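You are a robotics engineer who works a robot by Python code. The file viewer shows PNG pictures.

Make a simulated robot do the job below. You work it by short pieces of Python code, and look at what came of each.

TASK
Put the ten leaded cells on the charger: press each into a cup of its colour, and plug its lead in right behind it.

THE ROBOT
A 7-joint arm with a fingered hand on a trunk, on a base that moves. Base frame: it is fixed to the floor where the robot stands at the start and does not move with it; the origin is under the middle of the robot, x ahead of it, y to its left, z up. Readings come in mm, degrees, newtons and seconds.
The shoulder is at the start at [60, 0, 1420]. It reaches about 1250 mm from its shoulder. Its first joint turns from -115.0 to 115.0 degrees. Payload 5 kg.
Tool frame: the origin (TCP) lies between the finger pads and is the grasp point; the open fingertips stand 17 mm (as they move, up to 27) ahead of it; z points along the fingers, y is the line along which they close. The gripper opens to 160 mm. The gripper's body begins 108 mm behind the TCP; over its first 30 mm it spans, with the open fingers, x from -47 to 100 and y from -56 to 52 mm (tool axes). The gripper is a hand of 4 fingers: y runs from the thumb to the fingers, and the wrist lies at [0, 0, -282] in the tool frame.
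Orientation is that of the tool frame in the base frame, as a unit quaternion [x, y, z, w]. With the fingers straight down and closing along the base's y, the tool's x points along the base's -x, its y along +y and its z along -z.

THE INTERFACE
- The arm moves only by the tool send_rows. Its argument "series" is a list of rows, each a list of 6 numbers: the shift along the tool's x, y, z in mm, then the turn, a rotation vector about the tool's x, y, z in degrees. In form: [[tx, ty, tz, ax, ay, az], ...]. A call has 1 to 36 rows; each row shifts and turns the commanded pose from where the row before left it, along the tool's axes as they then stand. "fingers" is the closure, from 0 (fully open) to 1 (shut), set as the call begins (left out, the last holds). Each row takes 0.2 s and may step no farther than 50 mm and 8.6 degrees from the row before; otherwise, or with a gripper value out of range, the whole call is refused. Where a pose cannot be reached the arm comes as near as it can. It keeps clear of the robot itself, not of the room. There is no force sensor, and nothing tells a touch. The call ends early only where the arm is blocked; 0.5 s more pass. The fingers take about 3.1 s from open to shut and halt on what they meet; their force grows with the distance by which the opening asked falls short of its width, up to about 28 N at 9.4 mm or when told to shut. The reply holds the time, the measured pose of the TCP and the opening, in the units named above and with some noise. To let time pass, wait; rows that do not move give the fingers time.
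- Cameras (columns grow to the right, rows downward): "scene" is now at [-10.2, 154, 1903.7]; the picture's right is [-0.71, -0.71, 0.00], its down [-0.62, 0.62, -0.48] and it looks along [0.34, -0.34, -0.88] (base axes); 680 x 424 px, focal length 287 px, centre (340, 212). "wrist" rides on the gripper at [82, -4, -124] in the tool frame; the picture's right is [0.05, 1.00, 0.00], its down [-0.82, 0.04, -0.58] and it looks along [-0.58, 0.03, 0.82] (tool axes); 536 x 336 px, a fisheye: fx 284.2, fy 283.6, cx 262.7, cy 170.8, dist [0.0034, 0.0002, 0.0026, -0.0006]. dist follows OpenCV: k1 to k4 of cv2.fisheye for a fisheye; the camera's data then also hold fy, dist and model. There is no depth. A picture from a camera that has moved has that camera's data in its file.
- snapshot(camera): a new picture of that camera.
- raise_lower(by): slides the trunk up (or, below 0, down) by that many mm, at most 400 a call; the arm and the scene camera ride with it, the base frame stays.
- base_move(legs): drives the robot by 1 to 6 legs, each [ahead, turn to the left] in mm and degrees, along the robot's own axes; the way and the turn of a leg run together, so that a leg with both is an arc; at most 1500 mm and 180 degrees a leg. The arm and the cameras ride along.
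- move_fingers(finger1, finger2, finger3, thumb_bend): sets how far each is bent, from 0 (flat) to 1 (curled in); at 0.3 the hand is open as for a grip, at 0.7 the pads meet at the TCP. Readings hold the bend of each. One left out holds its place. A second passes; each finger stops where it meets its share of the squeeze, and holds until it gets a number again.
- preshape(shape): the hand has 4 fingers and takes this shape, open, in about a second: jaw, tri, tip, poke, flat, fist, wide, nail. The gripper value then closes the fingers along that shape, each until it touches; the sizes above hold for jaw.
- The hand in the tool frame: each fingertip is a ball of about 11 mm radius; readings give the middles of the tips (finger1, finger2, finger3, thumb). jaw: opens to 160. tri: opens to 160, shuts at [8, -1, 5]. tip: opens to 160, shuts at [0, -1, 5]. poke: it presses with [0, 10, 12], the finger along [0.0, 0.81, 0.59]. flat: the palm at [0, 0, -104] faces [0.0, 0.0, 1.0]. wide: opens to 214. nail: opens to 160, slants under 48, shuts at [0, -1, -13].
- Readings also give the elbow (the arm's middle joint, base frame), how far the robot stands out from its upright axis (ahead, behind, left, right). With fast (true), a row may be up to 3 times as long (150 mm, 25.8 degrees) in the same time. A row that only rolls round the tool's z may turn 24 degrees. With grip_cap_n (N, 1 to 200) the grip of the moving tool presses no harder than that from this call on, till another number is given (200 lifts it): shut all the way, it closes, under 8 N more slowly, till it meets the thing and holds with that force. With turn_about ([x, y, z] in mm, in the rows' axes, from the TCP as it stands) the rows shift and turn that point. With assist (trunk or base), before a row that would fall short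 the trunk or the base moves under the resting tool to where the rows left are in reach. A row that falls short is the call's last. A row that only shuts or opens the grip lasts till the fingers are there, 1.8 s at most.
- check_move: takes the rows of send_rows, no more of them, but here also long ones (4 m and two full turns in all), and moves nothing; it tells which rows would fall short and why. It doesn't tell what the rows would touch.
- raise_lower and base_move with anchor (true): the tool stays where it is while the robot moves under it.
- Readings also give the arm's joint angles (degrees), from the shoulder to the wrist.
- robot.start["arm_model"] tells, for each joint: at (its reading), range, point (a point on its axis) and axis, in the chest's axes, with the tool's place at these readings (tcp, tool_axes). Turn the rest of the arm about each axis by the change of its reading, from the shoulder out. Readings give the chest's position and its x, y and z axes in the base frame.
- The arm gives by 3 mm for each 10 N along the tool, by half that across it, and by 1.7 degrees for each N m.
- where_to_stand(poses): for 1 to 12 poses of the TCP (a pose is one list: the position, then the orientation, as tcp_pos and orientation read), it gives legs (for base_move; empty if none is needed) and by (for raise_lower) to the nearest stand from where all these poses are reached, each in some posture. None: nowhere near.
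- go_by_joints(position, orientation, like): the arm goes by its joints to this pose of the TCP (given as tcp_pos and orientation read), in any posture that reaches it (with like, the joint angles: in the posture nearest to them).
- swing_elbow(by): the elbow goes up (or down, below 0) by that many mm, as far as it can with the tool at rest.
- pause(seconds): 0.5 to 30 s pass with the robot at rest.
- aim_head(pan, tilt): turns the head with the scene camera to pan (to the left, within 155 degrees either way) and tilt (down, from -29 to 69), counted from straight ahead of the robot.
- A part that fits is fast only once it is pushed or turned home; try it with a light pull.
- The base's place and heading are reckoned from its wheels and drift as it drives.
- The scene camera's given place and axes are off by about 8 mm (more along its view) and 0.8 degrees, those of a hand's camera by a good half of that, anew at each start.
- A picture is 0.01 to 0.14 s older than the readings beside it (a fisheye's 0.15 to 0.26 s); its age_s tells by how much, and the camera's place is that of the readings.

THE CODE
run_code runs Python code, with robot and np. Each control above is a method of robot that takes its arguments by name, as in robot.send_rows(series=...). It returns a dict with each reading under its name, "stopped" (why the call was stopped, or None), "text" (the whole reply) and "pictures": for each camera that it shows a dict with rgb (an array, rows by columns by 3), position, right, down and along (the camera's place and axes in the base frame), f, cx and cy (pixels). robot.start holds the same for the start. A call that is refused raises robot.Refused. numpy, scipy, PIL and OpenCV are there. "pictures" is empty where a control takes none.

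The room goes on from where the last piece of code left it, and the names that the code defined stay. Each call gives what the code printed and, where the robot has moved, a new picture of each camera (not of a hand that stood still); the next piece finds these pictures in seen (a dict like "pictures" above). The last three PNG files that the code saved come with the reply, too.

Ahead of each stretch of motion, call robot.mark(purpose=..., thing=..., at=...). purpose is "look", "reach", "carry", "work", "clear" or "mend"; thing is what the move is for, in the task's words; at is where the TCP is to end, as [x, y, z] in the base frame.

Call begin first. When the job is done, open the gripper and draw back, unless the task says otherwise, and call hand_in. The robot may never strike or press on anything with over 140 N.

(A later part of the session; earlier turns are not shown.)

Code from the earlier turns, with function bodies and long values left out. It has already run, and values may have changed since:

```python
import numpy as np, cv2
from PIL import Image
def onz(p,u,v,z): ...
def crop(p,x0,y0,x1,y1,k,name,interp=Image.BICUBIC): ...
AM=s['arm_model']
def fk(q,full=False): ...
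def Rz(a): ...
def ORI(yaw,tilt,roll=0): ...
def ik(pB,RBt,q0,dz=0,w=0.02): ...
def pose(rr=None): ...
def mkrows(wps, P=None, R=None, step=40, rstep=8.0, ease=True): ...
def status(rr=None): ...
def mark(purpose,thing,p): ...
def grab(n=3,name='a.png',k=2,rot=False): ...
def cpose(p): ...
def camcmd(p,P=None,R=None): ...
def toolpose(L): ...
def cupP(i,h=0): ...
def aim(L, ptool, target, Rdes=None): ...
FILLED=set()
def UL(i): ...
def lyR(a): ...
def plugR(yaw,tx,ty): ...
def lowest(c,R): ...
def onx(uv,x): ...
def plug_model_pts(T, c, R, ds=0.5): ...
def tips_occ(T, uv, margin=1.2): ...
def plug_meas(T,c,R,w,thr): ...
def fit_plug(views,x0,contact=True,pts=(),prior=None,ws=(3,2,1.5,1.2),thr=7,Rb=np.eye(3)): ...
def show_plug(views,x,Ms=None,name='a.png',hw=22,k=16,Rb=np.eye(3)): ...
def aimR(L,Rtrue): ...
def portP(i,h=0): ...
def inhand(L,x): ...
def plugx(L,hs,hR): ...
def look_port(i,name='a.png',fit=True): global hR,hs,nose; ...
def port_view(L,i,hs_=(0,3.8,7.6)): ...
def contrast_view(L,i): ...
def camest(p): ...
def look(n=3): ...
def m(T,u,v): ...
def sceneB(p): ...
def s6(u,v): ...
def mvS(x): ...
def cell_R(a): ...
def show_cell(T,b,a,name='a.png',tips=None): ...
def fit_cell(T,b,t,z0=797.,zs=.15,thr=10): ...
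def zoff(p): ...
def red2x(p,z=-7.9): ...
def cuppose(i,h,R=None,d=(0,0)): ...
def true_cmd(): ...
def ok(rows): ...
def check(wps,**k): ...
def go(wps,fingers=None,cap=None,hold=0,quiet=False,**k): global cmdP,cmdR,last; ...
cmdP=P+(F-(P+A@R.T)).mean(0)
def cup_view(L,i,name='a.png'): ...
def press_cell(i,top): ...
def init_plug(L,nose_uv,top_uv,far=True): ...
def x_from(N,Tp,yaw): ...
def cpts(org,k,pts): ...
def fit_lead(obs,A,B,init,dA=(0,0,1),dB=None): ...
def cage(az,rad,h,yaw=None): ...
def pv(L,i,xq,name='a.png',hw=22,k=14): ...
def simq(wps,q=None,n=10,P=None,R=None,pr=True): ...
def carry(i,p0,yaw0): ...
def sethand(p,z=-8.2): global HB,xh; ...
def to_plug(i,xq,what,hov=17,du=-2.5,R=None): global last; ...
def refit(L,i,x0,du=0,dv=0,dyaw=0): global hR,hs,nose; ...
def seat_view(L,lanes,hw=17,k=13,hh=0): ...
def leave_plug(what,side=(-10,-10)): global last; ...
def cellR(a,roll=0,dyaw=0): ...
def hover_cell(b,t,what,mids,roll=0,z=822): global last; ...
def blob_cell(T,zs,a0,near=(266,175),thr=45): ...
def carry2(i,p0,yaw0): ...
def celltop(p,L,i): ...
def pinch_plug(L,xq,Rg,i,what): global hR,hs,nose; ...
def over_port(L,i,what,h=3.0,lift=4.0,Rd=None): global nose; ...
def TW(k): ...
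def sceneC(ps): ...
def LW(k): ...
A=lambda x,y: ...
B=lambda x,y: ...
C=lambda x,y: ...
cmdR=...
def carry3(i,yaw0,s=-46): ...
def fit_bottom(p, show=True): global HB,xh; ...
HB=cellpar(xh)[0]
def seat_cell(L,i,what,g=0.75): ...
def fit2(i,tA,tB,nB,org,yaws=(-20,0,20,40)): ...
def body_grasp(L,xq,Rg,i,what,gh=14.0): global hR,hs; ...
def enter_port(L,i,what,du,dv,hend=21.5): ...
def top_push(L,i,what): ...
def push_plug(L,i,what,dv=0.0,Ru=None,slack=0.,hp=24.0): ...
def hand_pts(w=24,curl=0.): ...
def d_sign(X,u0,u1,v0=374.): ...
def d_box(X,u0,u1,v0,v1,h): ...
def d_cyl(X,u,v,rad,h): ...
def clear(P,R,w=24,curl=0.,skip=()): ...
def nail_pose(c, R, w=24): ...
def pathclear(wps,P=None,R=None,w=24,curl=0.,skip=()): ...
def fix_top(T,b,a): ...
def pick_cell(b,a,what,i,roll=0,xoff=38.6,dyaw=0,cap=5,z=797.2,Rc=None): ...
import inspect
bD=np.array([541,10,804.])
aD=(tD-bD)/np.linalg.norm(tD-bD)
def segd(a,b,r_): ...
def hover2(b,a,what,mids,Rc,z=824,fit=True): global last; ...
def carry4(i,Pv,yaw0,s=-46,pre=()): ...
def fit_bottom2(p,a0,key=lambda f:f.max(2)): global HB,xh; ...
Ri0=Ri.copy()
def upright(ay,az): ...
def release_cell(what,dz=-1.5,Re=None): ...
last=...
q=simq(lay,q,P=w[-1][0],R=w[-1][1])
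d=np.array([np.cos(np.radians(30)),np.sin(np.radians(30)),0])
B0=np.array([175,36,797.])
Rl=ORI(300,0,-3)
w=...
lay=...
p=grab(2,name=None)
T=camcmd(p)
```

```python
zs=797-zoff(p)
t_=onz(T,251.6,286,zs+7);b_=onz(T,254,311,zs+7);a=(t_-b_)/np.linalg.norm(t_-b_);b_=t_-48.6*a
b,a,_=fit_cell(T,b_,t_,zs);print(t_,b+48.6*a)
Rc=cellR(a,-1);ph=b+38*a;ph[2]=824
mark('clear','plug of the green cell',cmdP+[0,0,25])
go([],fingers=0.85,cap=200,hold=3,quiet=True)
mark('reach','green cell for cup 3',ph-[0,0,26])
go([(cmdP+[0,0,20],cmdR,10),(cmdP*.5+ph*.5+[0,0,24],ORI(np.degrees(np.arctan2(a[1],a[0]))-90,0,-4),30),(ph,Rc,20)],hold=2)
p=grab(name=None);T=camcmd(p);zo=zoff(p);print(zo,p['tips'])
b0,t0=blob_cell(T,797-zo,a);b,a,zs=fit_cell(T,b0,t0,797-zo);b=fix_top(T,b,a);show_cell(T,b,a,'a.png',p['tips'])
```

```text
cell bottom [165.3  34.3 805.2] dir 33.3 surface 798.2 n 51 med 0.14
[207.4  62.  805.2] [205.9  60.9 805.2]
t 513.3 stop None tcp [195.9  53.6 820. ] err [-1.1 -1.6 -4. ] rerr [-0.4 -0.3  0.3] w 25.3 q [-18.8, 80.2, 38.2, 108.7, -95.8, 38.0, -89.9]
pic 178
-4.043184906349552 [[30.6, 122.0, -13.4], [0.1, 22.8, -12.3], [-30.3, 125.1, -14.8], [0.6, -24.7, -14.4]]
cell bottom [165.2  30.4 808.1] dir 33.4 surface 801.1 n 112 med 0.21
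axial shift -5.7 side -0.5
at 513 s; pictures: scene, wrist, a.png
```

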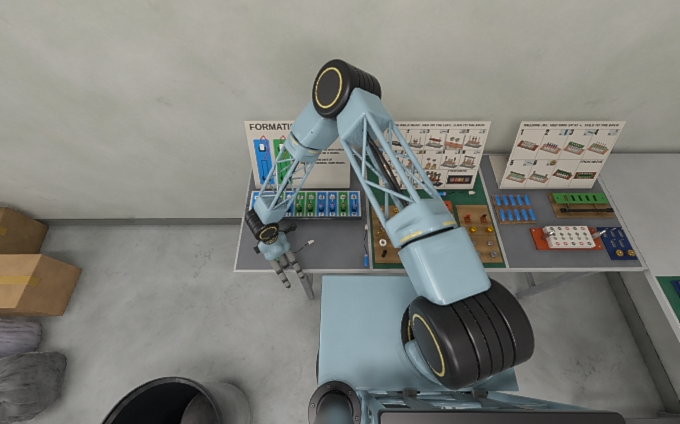

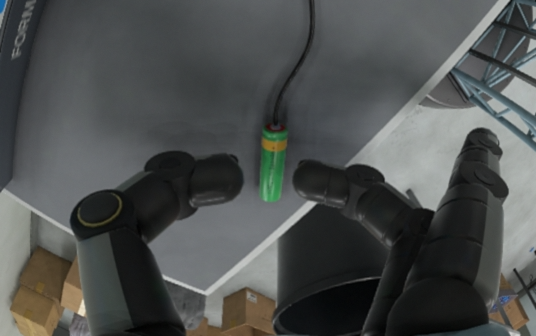

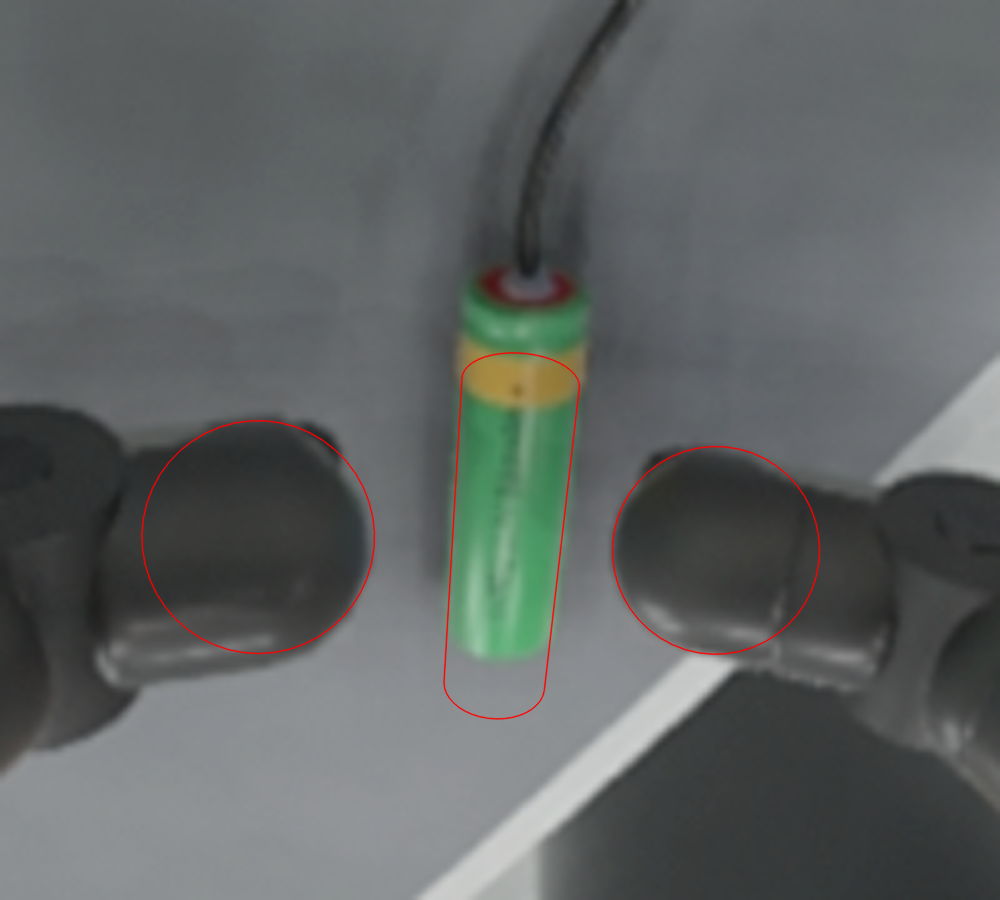

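```python
X=onz(T,*cpts((170,70),5,[(528,287)])[0],b[2]);d_=(X-b)@a-48.6;print(d_,np.cross(a,X-b)[2]);b=b+a*d_
b2,a2,zs=fit_cell(T,b,b+48.6*a,797-zo);print(b,b2)
show_cell(T,b,a,'a.png',p['tips'])
```

```text
12.541024679017617 0.025261658528588526
cell bottom [169.5  33.2 808.1] dir 33.6 surface 801.1 n 129 med 0.18
[170.9  34.2 808.1] [169.5  33.2 808.1]
at 513 s; pictures: a.png
```

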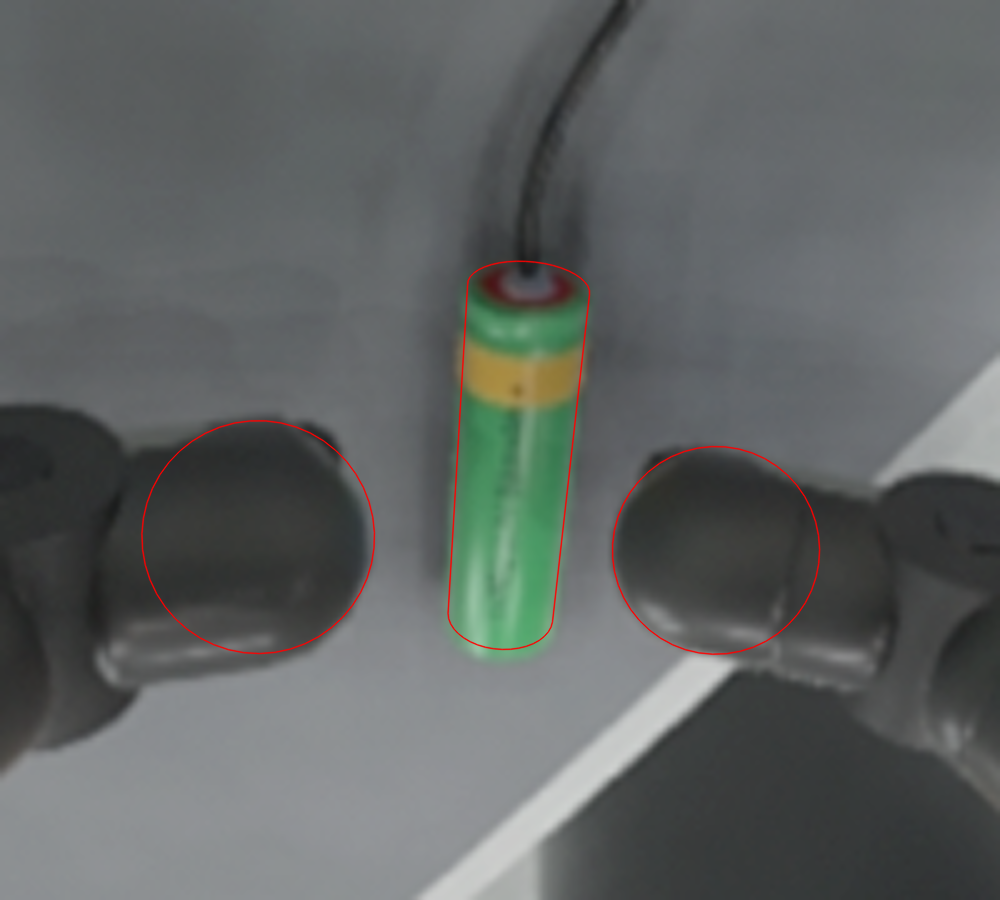

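```python
b=b-0.4*a
pk,Rc,p=pick_cell(b,a,'green cell for cup 3',3,roll=-1,z=797.6)
for i in(3,2,1):
    cw=carry3(i,-56,-56)+[cuppose(i,-4)]
    print(i);simq(cw);print(check(cw))
```

```text
t 514.9 stop None tcp [202.5  53.6 796. ] err [-1.1 -0.6 -1.6] rerr [0.1 0.2 0.3] w 22.2 q [-18.9, 82.4, 36.9, 107.9, -99.8, 37.3, -87.3]
t 516.7 stop None tcp [203.5  50.8 797.3] err [-0.  -3.3 -0.3] rerr [-0.2  0.   0.3] w 12.0 q [-18.8, 82.4, 36.9, 108.0, -99.5, 37.3, -87.6]
[[29.3, 105.4, -1.1], [-0.2, 14.1, -12.4], [-30.3, 109.8, -2.6], [-0.4, -18.5, -15.5]]
t 518.7 stop None tcp [202.8  54.7 835.4] err [-0.7 -2.4 -4.2] rerr [-0.3 -0.1  0.3] w 6.8 q [-17.6, 79.1, 38.7, 110.5, -96.6, 38.3, -89.2]
pic 179
[[30.1, 95.7, 3.9], [-0.3, 12.9, -12.0], [-30.6, 96.2, 3.8], [0.1, -16.7, -15.3]] 6.8
HB [-39.1  -2.7  -8.2]
3
[-17.0, 81.0, 48.0, 98.0, -68.0, 62.0, -135.0] 0.0
[-35.0, 81.0, 40.0, 80.0, -68.0, 94.0, -158.0] 0.0
[-46.0, 83.0, 28.0, 78.0, -82.0, 99.0, -140.0] 0.0
[-52.0, 89.0, 19.0, 73.0, -91.0, 102.0, -117.0] 0.0
[-55.0, 96.0, 15.0, 64.0, -93.0, 105.0, -109.0] 0.0
[-56.0, 103.0, 15.0, 56.0, -94.0, 104.0, -111.0] 0.0
20 would fall short: row 20 (row 20: the arm would meet the robot's body; short by 32.0 mm and 0.0 degrees; the last pose is in reach with the trunk moved by -50.0 mm; with assist the robot looks for a place from which the rows are in reach)
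False
2
[-17.0, 81.0, 48.0, 97.0, -68.0, 63.0, -135.0] 0.0
[-37.0, 82.0, 41.0, 77.0, -68.0, 96.0, -159.0] 0.0
[-48.0, 85.0, 28.0, 71.0, -82.0, 101.0, -143.0] 0.0
[-55.0, 91.0, 19.0, 64.0, -91.0, 103.0, -123.0] 0.0
[-58.0, 99.0, 16.0, 55.0, -93.0, 106.0, -116.0] 0.0
[-59.0, 106.0, 15.0, 45.0, -94.0, 105.0, -119.0] 0.0
20 would fall short: row 19, 20 (row 19: the arm would meet the robot's body; short by 13.0 mm and 2.0 degrees; the last pose is in reach with the trunk moved by -100.0 mm; with assist the robot looks for a place from which the rows are in reach)
False
1
[-18.0, 81.0, 48.0, 96.0, -68.0, 63.0, -136.0] 0.0
[-39.0, 83.0, 41.0, 73.0, -68.0, 97.0, -160.0] 0.0
[-51.0, 87.0, 29.0, 64.0, -82.0, 102.0, -147.0] 0.0
[-58.0, 95.0, 20.0, 54.0, -91.0, 104.0, -129.0] 0.0
[-61.0, 104.0, 16.0, 42.0, -94.0, 106.0, -124.0] 0.0
[-63.0, 113.0, 15.0, 26.0, -94.0, 105.0, -130.0] 0.0
20 would fall short: row 18, 19, 20 (row 18: the arm would meet the robot's body; short by 7.0 mm and 3.0 degrees; the last pose is in reach with the trunk moved by -150.0 mm; with assist the robot looks for a place from which the rows are in reach)
False
at 519 s; pictures: scene, wrist, a.png
```

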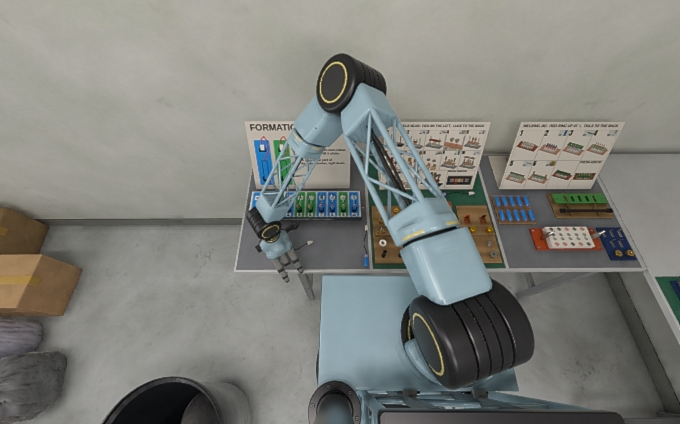

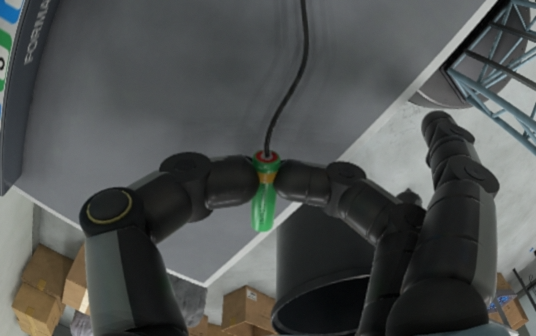

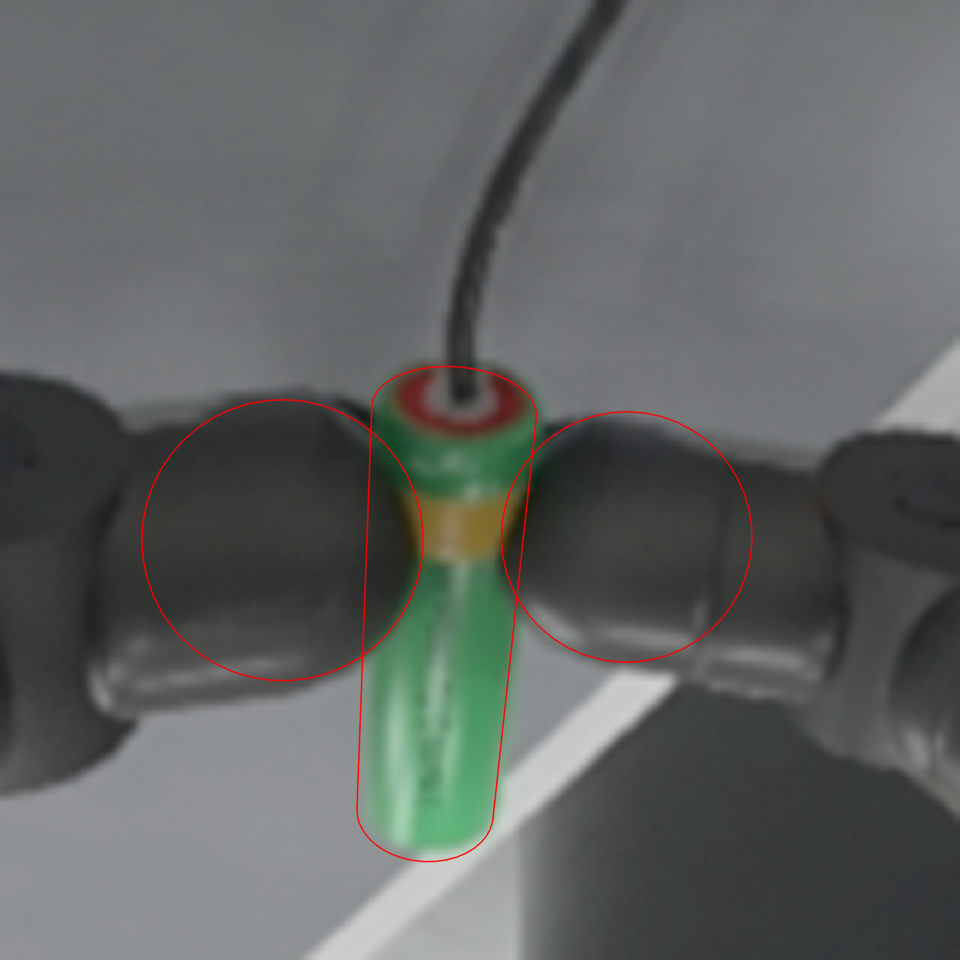

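```python
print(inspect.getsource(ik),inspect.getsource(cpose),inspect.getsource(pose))
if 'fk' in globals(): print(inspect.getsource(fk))
print([j['range'] for j in AM['joints']] if 'joints' in AM else AM)
print({k:v for k,v in last.items() if k not in('pictures','text')})
RD=cellR(aD,-4,-28);PD_=nail_pose((bD+38.6*aD)[:2],RD)
for dz in(0,60,110,160):
    q0=np.array([-5,70,20,130,-130,20,-100.])
    for h in(0,45):
        q,e=ik(PD_+[0,0,dz+h],RD,q0)
        for k in range(5): q,e=ik(PD_+[0,0,dz+h],RD,q)
        print(dz,h,np.round(q),round(e,1))
```

```text
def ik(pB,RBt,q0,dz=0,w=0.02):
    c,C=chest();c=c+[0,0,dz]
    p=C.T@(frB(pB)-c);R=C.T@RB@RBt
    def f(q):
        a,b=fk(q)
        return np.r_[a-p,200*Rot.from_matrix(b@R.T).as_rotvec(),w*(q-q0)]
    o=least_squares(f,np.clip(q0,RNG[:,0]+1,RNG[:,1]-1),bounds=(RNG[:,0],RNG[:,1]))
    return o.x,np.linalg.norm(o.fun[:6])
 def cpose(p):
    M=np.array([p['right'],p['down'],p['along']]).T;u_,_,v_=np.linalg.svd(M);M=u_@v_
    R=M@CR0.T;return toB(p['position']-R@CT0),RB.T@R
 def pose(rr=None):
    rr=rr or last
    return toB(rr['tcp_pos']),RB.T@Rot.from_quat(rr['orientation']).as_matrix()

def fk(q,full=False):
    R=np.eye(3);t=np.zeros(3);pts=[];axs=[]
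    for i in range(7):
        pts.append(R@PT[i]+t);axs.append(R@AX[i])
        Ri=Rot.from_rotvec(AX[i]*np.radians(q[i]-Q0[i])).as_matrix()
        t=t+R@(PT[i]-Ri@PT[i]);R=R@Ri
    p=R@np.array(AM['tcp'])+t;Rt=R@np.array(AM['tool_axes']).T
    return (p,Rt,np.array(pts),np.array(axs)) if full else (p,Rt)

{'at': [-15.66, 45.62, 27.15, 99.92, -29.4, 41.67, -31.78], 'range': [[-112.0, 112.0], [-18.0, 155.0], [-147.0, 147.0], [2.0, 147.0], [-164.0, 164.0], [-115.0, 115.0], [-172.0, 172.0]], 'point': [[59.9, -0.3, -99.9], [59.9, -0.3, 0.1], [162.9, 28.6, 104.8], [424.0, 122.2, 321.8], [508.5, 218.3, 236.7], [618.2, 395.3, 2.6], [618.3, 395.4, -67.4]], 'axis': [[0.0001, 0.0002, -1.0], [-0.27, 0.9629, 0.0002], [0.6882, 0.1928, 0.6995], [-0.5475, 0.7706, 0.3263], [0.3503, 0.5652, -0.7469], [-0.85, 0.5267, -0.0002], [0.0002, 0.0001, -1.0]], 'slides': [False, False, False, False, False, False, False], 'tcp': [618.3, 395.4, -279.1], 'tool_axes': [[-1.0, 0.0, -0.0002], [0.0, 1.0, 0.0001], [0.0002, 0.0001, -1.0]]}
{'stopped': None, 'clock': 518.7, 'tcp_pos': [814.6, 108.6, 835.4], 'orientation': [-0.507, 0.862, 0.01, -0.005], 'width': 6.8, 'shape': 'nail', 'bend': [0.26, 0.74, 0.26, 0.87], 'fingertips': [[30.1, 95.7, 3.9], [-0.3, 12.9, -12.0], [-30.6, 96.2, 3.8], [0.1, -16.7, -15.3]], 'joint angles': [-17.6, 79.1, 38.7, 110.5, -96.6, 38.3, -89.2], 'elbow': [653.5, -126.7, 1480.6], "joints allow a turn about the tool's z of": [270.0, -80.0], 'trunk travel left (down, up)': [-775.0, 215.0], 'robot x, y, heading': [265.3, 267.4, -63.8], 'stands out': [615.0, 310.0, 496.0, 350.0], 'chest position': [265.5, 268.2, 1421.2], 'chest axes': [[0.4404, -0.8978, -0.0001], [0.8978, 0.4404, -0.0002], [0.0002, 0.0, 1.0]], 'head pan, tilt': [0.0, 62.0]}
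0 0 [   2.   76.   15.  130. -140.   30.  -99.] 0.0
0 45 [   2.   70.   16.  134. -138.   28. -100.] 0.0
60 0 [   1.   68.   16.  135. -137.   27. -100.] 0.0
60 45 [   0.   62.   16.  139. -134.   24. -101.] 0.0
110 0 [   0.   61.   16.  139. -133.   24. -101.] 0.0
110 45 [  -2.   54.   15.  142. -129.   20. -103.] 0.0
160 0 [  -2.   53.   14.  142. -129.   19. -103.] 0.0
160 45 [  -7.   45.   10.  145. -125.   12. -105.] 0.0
at 519 s; pictures: none, as the robot has not moved
```

```python
mark('carry','green cell to cup 3',cuppose(3,0)[0])
last=robot.raise_lower(by=-110,anchor=True)
status();print(last['chest position'],last['stopped'],last['fingertips'])
for i in(3,2):
    cw=carry3(i,-56,-56)+[cuppose(i,-5)]
    print(i);simq(cw);print(check(cw))
```

```text
t 521.0 stop None tcp [202.5  54.7 835.8] err [-1.1 -2.4 -3.8] rerr [-0.3 -0.1  0.3] w 6.7 q [-14.1, 68.9, 44.9, 117.4, -87.0, 41.2, -94.0]
[265.7, 269.9, 1312.3] None [[29.9, 95.5, 4.2], [-0.3, 12.9, -12.0], [-30.1, 94.7, 4.1], [0.1, -16.7, -15.3]]
3
[-13.0, 72.0, 53.0, 103.0, -63.0, 67.0, -136.0] 0.0
[-32.0, 72.0, 45.0, 87.0, -65.0, 99.0, -158.0] 0.0
[-42.0, 73.0, 33.0, 86.0, -81.0, 104.0, -141.0] 0.0
[-48.0, 78.0, 24.0, 84.0, -92.0, 106.0, -118.0] 0.0
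[-50.0, 84.0, 20.0, 78.0, -95.0, 109.0, -108.0] 0.0
[-51.0, 90.0, 19.0, 73.0, -96.0, 108.0, -108.0] 0.0
20 every row is in reach
True
2
[-14.0, 72.0, 54.0, 102.0, -63.0, 68.0, -136.0] 0.0
[-33.0, 74.0, 45.0, 83.0, -65.0, 101.0, -159.0] 0.0
[-45.0, 75.0, 33.0, 80.0, -81.0, 105.0, -144.0] 0.0
[-51.0, 80.0, 24.0, 76.0, -92.0, 107.0, -123.0] 0.0
[-53.0, 87.0, 20.0, 70.0, -95.0, 110.0, -114.0] 0.0
[-54.0, 92.0, 19.0, 64.0, -96.0, 109.0, -114.0] 0.0
20 every row is in reach
True
at 521 s; pictures: scene, wrist
```

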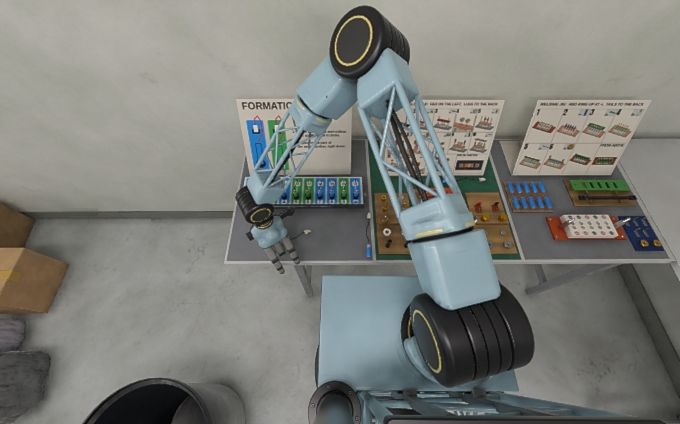

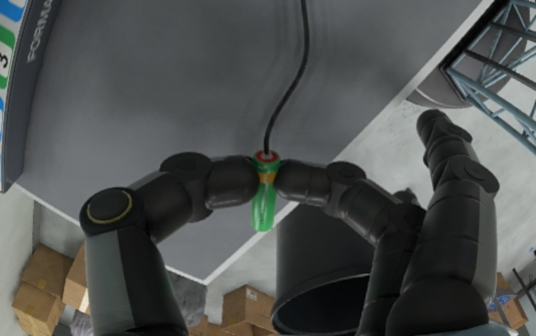

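```python
cw=carry3(3,-56,-56)
go(cw,hold=2)
p,L=look();sethand(p);cup_view(L,3);
```

```text
t 525.5 stop None tcp [179.  246.2 912.3] err [-0.3 -5.6 -6.4] rerr [-0.4 -0.2  0.2] w 6.5 q [-59.9, 82.3, 6.7, 78.7, -83.2, 99.2, -108.4]
pic 180
locate n 399 inl 356 med 0.20 x [-0.55, -0.67, 1.53, -0.23, 0.07, 0.2]
HB [-38.4  -1.9  -8.2]
bottom rel cup [ 0.3 -6.4 41.1] axis [0.001, 0.004, 1.0] tips [-0.8, 12.4, -11.9] [0.1, -16.7, -15.3]
at 526 s; pictures: scene, wrist, a.png
```

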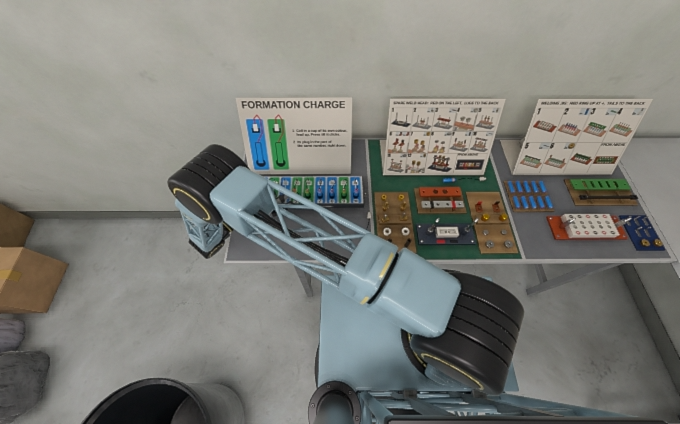

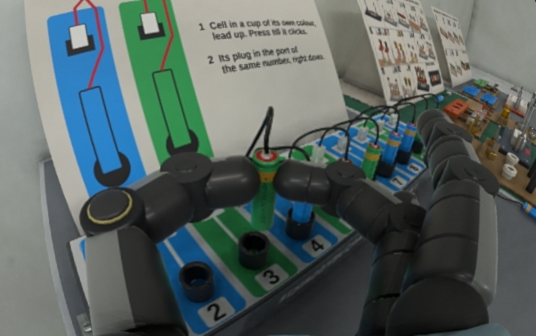

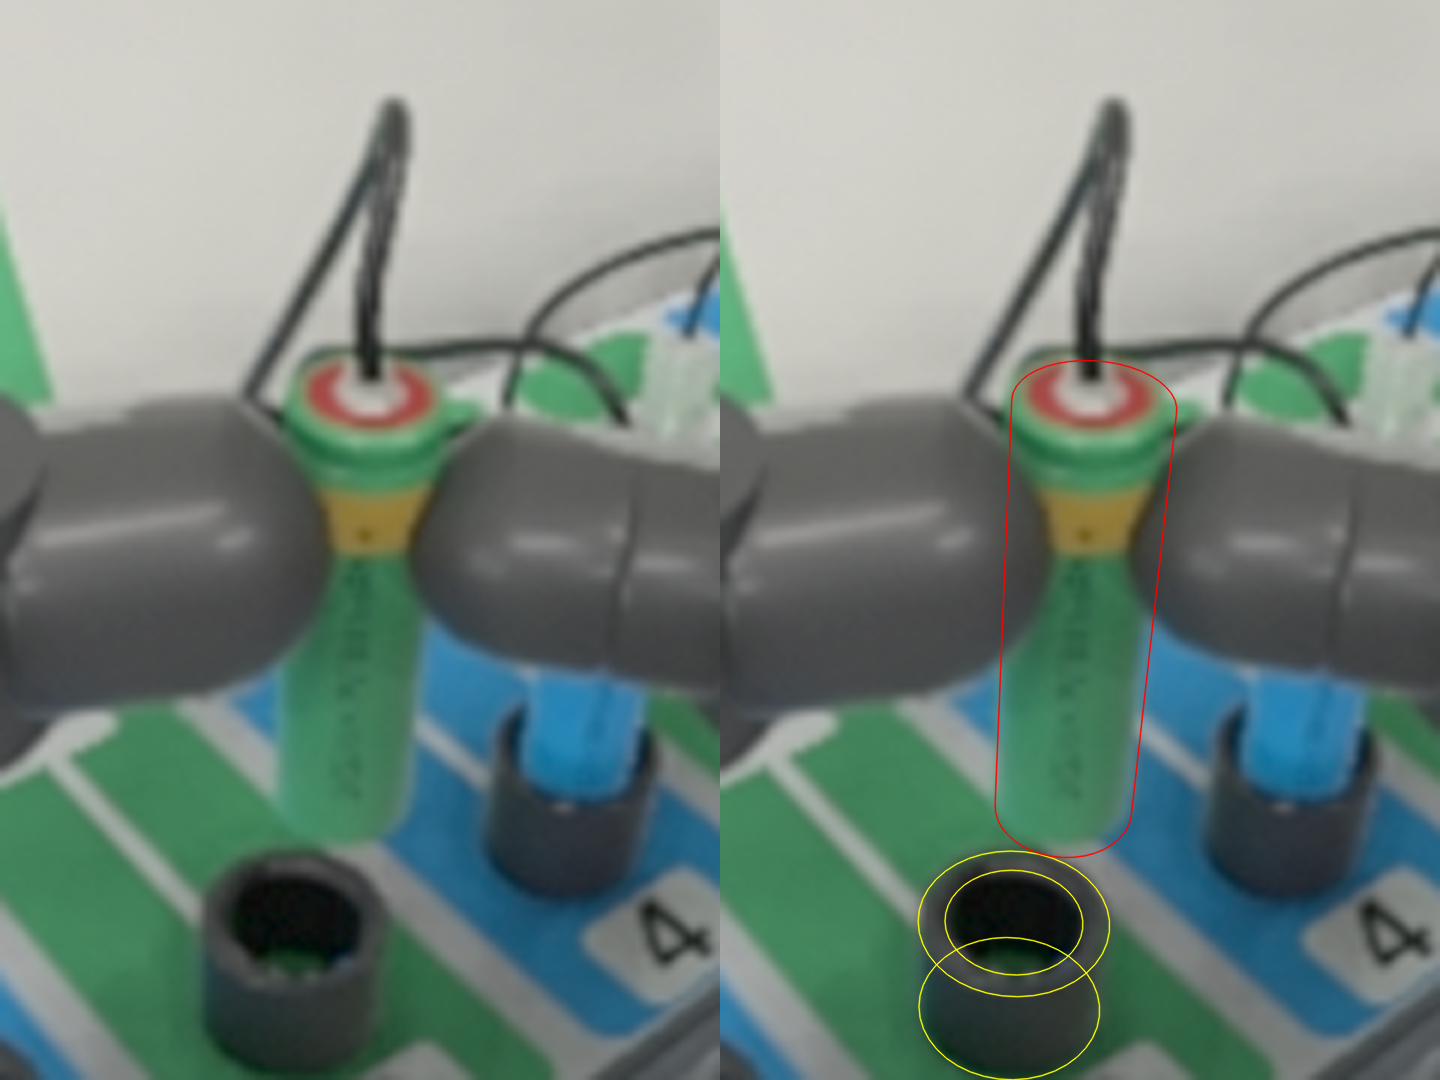

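```python
Rt_=Rz(12)@Ri0
print(clear(*cuppose(3,11,Rt_),w=6,curl=1)[:3])
go([aim(L,HB+[0,0.2,1.0],cupP(3,20.5),Rt_)+(10,)],hold=2)
p,L=look();fit_bottom(p);cup_view(L,3);
```

```text
[(7.9, 'charger', 'f3a'), (12.4, 'cells', 'f3a'), (32.0, 'mat', 'wrist')]
t 527.4 stop None tcp [176.5 256.1 892.4] err [-0.7 -2.6 -5.7] rerr [-0.2 -0.4  0.1] w 6.5 q [-61.7, 82.3, 3.9, 85.3, -91.8, 93.6, -102.9]
pic 181
locate n 313 inl 277 med 0.20 x [0.22, -0.33, 1.67, 0.04, -0.06, -0.3]
HB [-38.8  -2.2  -6.9] ang [ 0.4 -1.6] n 54
bottom rel cup [-0.1  2.9 20.6] axis [-0.001, -0.001, 1.0] tips [-0.8, 12.4, -11.9] [0.2, -16.1, -15.0]
at 527 s; pictures: scene, wrist, a.png
```

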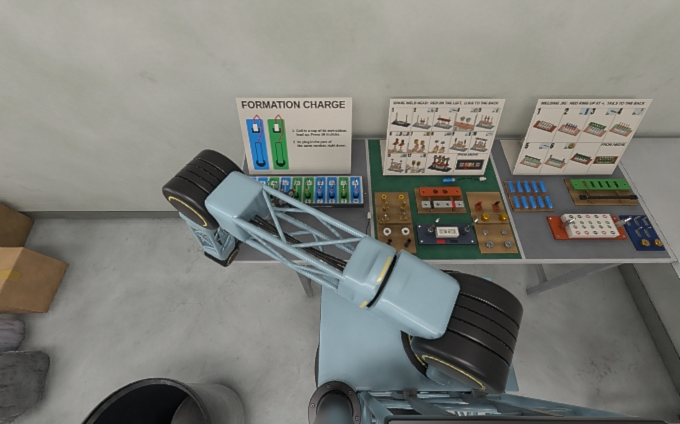

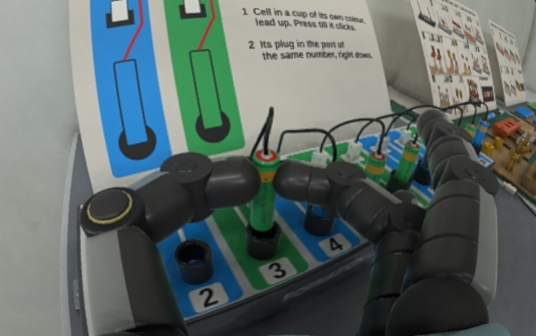

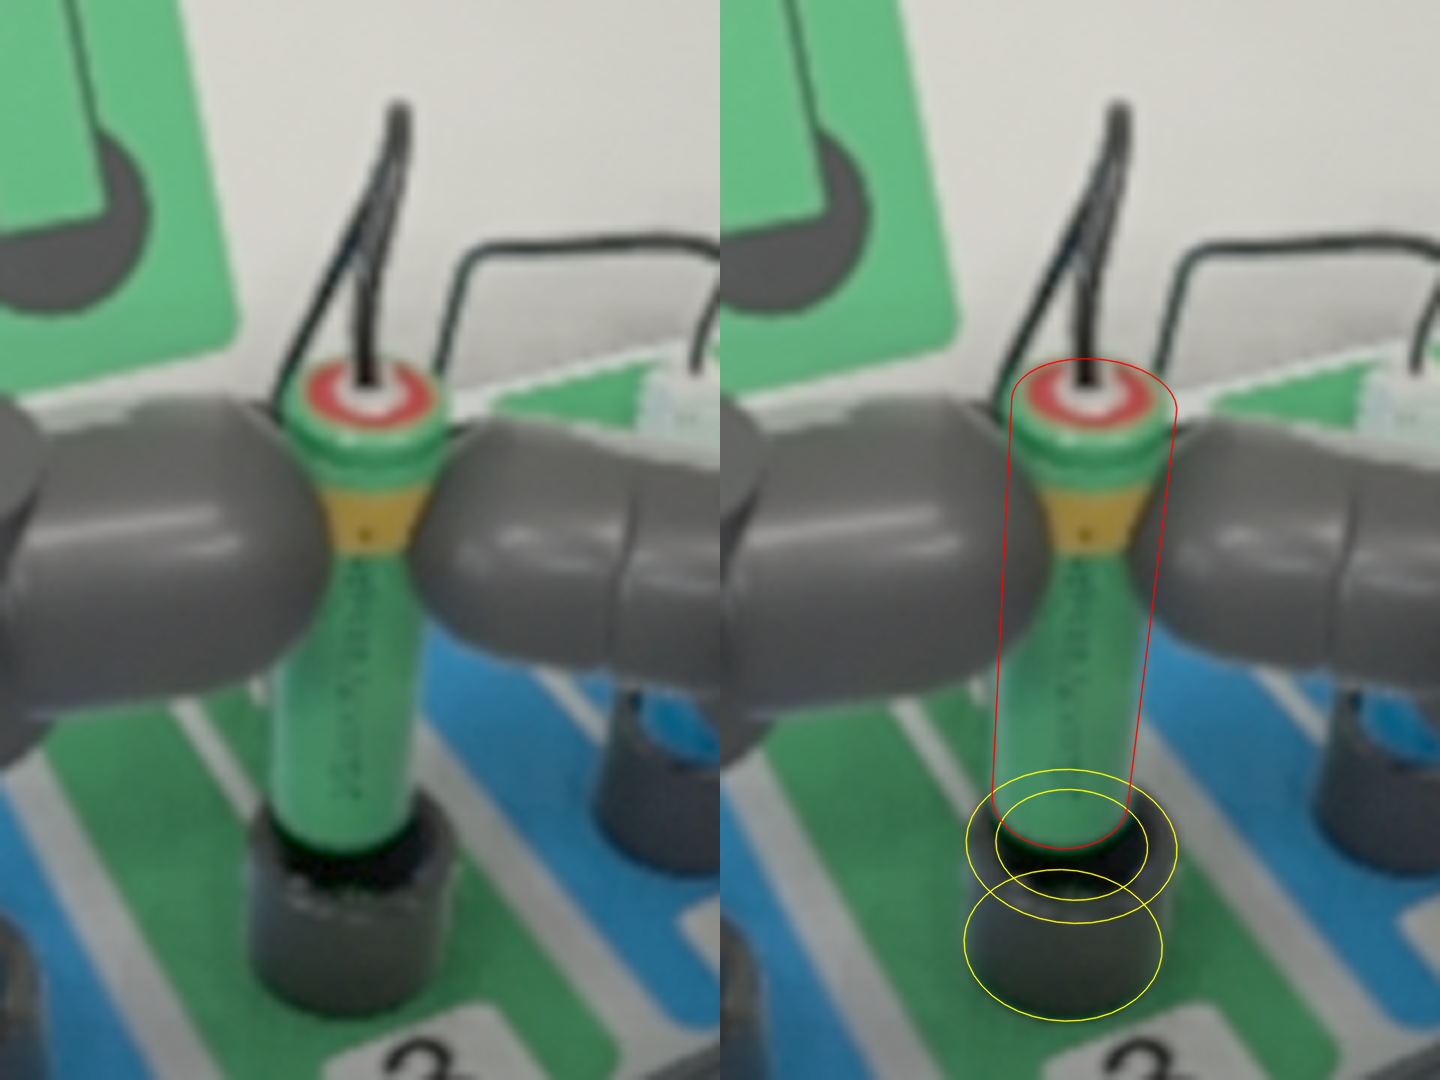

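```python
i=3;what='green cell into cup 3'
P,R=toolpose(L);e=(P+R@HB-cupP(i))*[1,1,0]*0.1
w=aim(L,HB,cupP(i,18.8)+e,Rt_);w2=aim(L,HB,cupP(i,10.5)+e,Rt_)
mark('work',what,w2[0]+[0,0,-11])
go([w+(1.8,),w2+(3,)],hold=1)
p,L=look();t=celltop(p,L,i);cup_view(L,i);
```

```text
t 528.7 stop None tcp [177.  252.4 884.6] err [-0.2 -3.8 -3.4] rerr [-0.1 -0.4 -0.1] w 6.5 q [-61.9, 83.3, 3.9, 84.4, -91.5, 93.7, -102.8]
pic 182
locate n 342 inl 290 med 0.20 x [-0.53, -0.25, 2.64, -0.11, -0.09, -0.28]
red [265.8 155.9] top rel cup [-0.5  0.3 61.3]
bottom rel cup [-0.3  0.  12.8] axis [-0.002, 0.002, 1.0] tips [-0.8, 12.4, -11.9] [0.2, -16.1, -15.0]
at 529 s; pictures: scene, wrist, a.png
```

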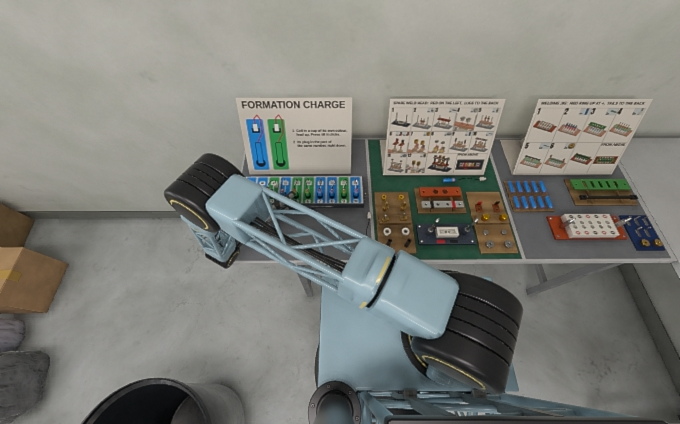

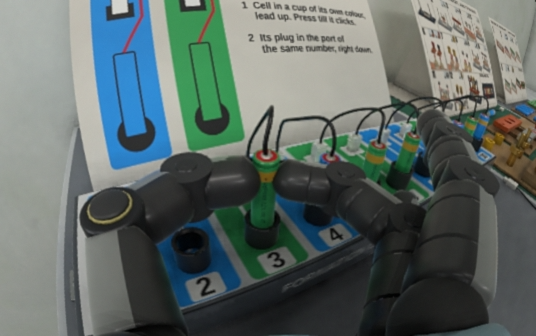

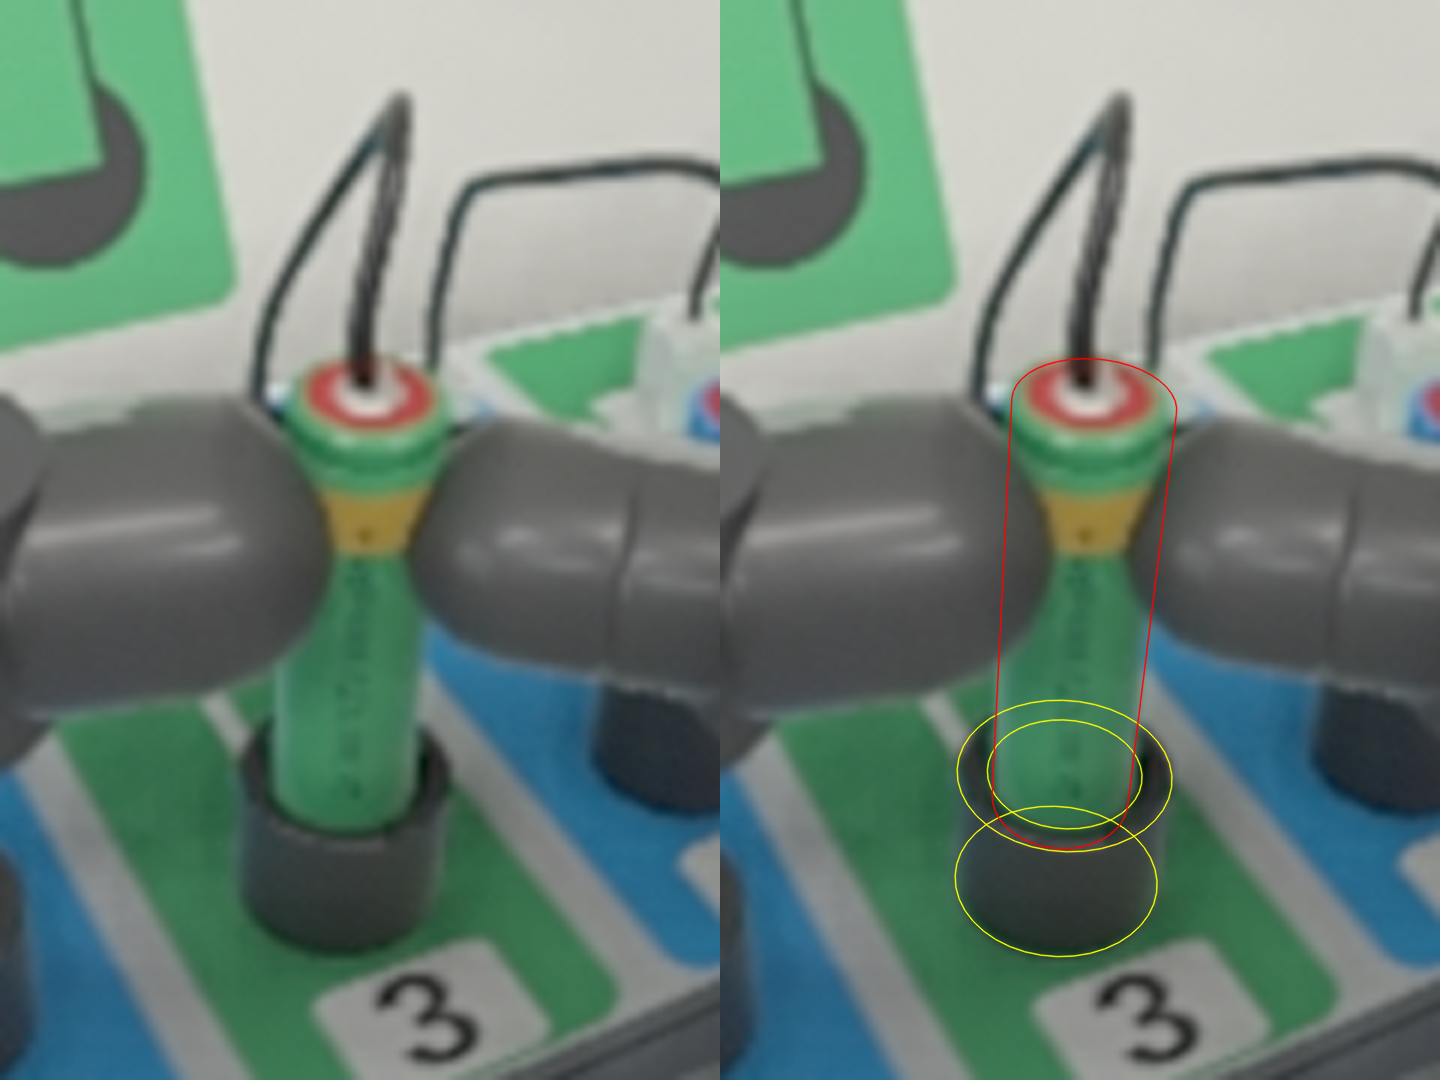

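```python
w=aim(L,HB,cupP(i,9.5),Ri0)
go([w+(3,)],hold=1,rstep=4,quiet=True)
p,L=look();t=celltop(p,L,i);a_=cup_view(L,i,None)
if np.hypot(*t[:2])<1.8:
    go([(cmdP+[-t[0]*.5,-t[1]*.5,-(t[2]-48.6)-3.5],cmdR,3.5)],hold=1)
    p,L=look();t1=celltop(p,L,i);b_=cup_view(L,i,None);dz=zoff(p);print(dz)
    Image.fromarray(np.hstack([a_[:,:720],b_[:,:720]])).save('a.png')
```

```text
pic 183
locate n 371 inl 333 med 0.18 x [0.03, -0.96, 2.48, -0.11, 0.31, 2.19]
!! poor fix
red [266.2 156.1] top rel cup [ 0.2 -0.2 56.3]
bottom rel cup [-0.1 -0.3  7.9] axis [0.005, 0.002, 1.0] tips [-0.8, 12.4, -11.9] [0.2, -16.1, -15.0]
t 530.8 stop None tcp [177.9 253.  870.7] err [-0.5 -2.  -2.8] rerr [-0.1  0.1  0.1] w 6.1 q [-60.0, 87.5, 6.3, 72.8, -83.5, 98.8, -108.7]
pic 184
locate n 378 inl 331 med 0.20 x [-0.46, -0.96, 1.47, -0.09, 0.41, -0.02]
red [266.3 155.4] top rel cup [ 0.1 -0.1 47.7]
bottom rel cup [-0.1 -0.1 -1.3] axis [0.007, 0.002, 1.0] tips [-0.8, 12.4, -11.9] [0.2, -16.1, -15.0]
-2.966258253182218
at 531 s; pictures: scene, wrist, a.png
```

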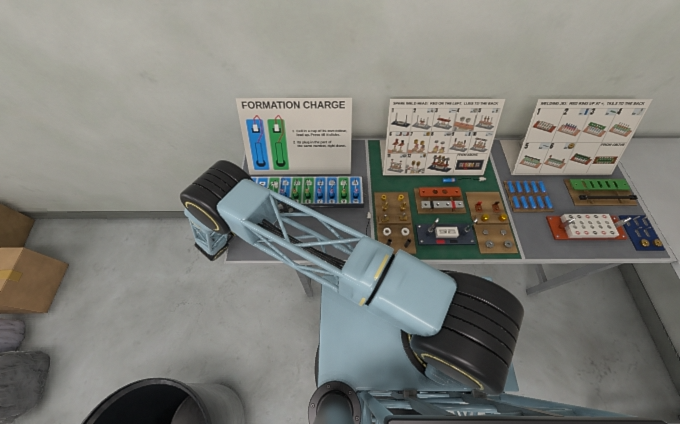

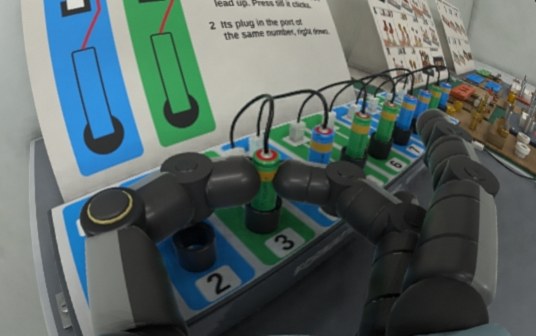

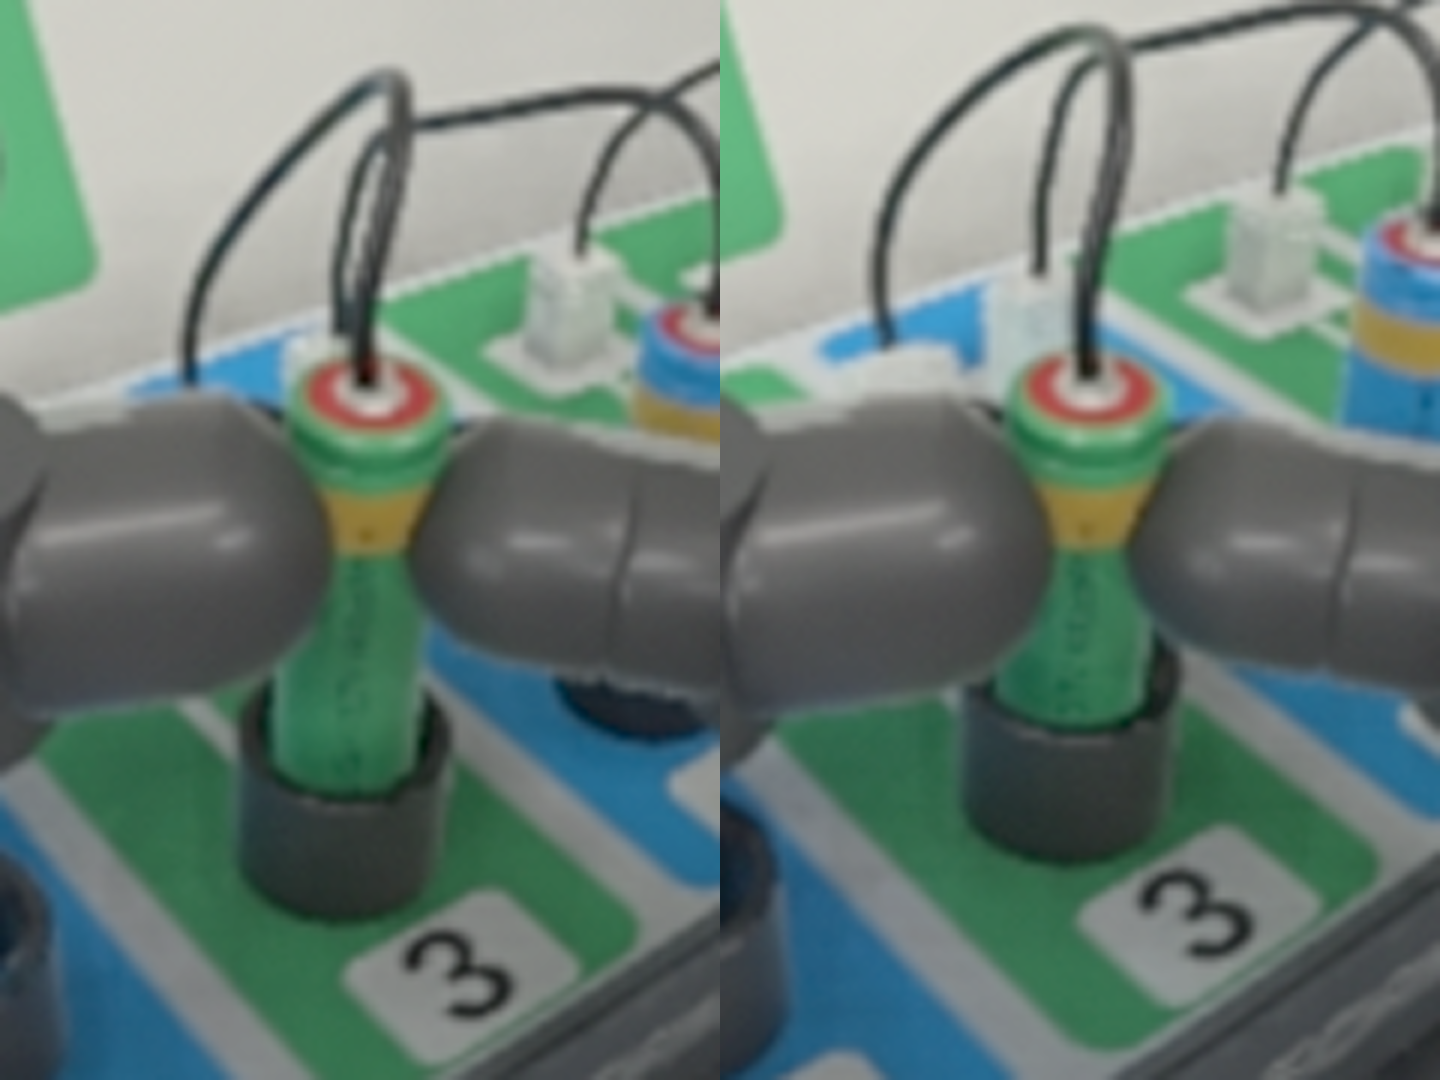

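```python
h1=toolpose(L)[0][2]
go([(cmdP+[0,0,5.0],cmdR,3)],hold=1)
p,L=look();t=celltop(p,L,3);LA=L;print('hand rose',toolpose(L)[0][2]-h1,zoff(p))
if t[2]<49.5:
    FILLED.add(3)
    crop(p,160,90,280,200,8,'b.png',Image.LANCZOS)
    p,L=release_cell('green cell in cup 3',-2.0,ORI(-48,61));LB=L
```

```text
t 531.6 stop None tcp [177.6 251.4 871.9] err [-0.8 -3.6 -6.6] rerr [-0.2 -0.   0.4] w 5.7 q [-60.0, 87.3, 6.2, 73.2, -83.4, 98.7, -108.7]
pic 185
locate n 381 inl 332 med 0.19 x [-0.13, -0.64, 0.67, -0.22, 0.37, 0.02]
red [266.  156.1] top rel cup [ 0.2 -0.2 47.4]
hand rose 0.18489574757131777 -6.979183789184503
t 534.8 stop None tcp [153.1 222.2 935.8] err [-0.9 -3.7 -4.7] rerr [-0.2 -0.1  0.4] w 31.7 q [-50.3, 69.6, 19.8, 84.8, -73.8, 85.7, -111.8]
pic 186
locate n 791 inl 742 med 0.18 x [0.05, -1.69, 0.73, -0.24, 0.14, 0.12]
crop origin 164 77 k 10
at 535 s; pictures: scene, wrist, b.png, a.png
```

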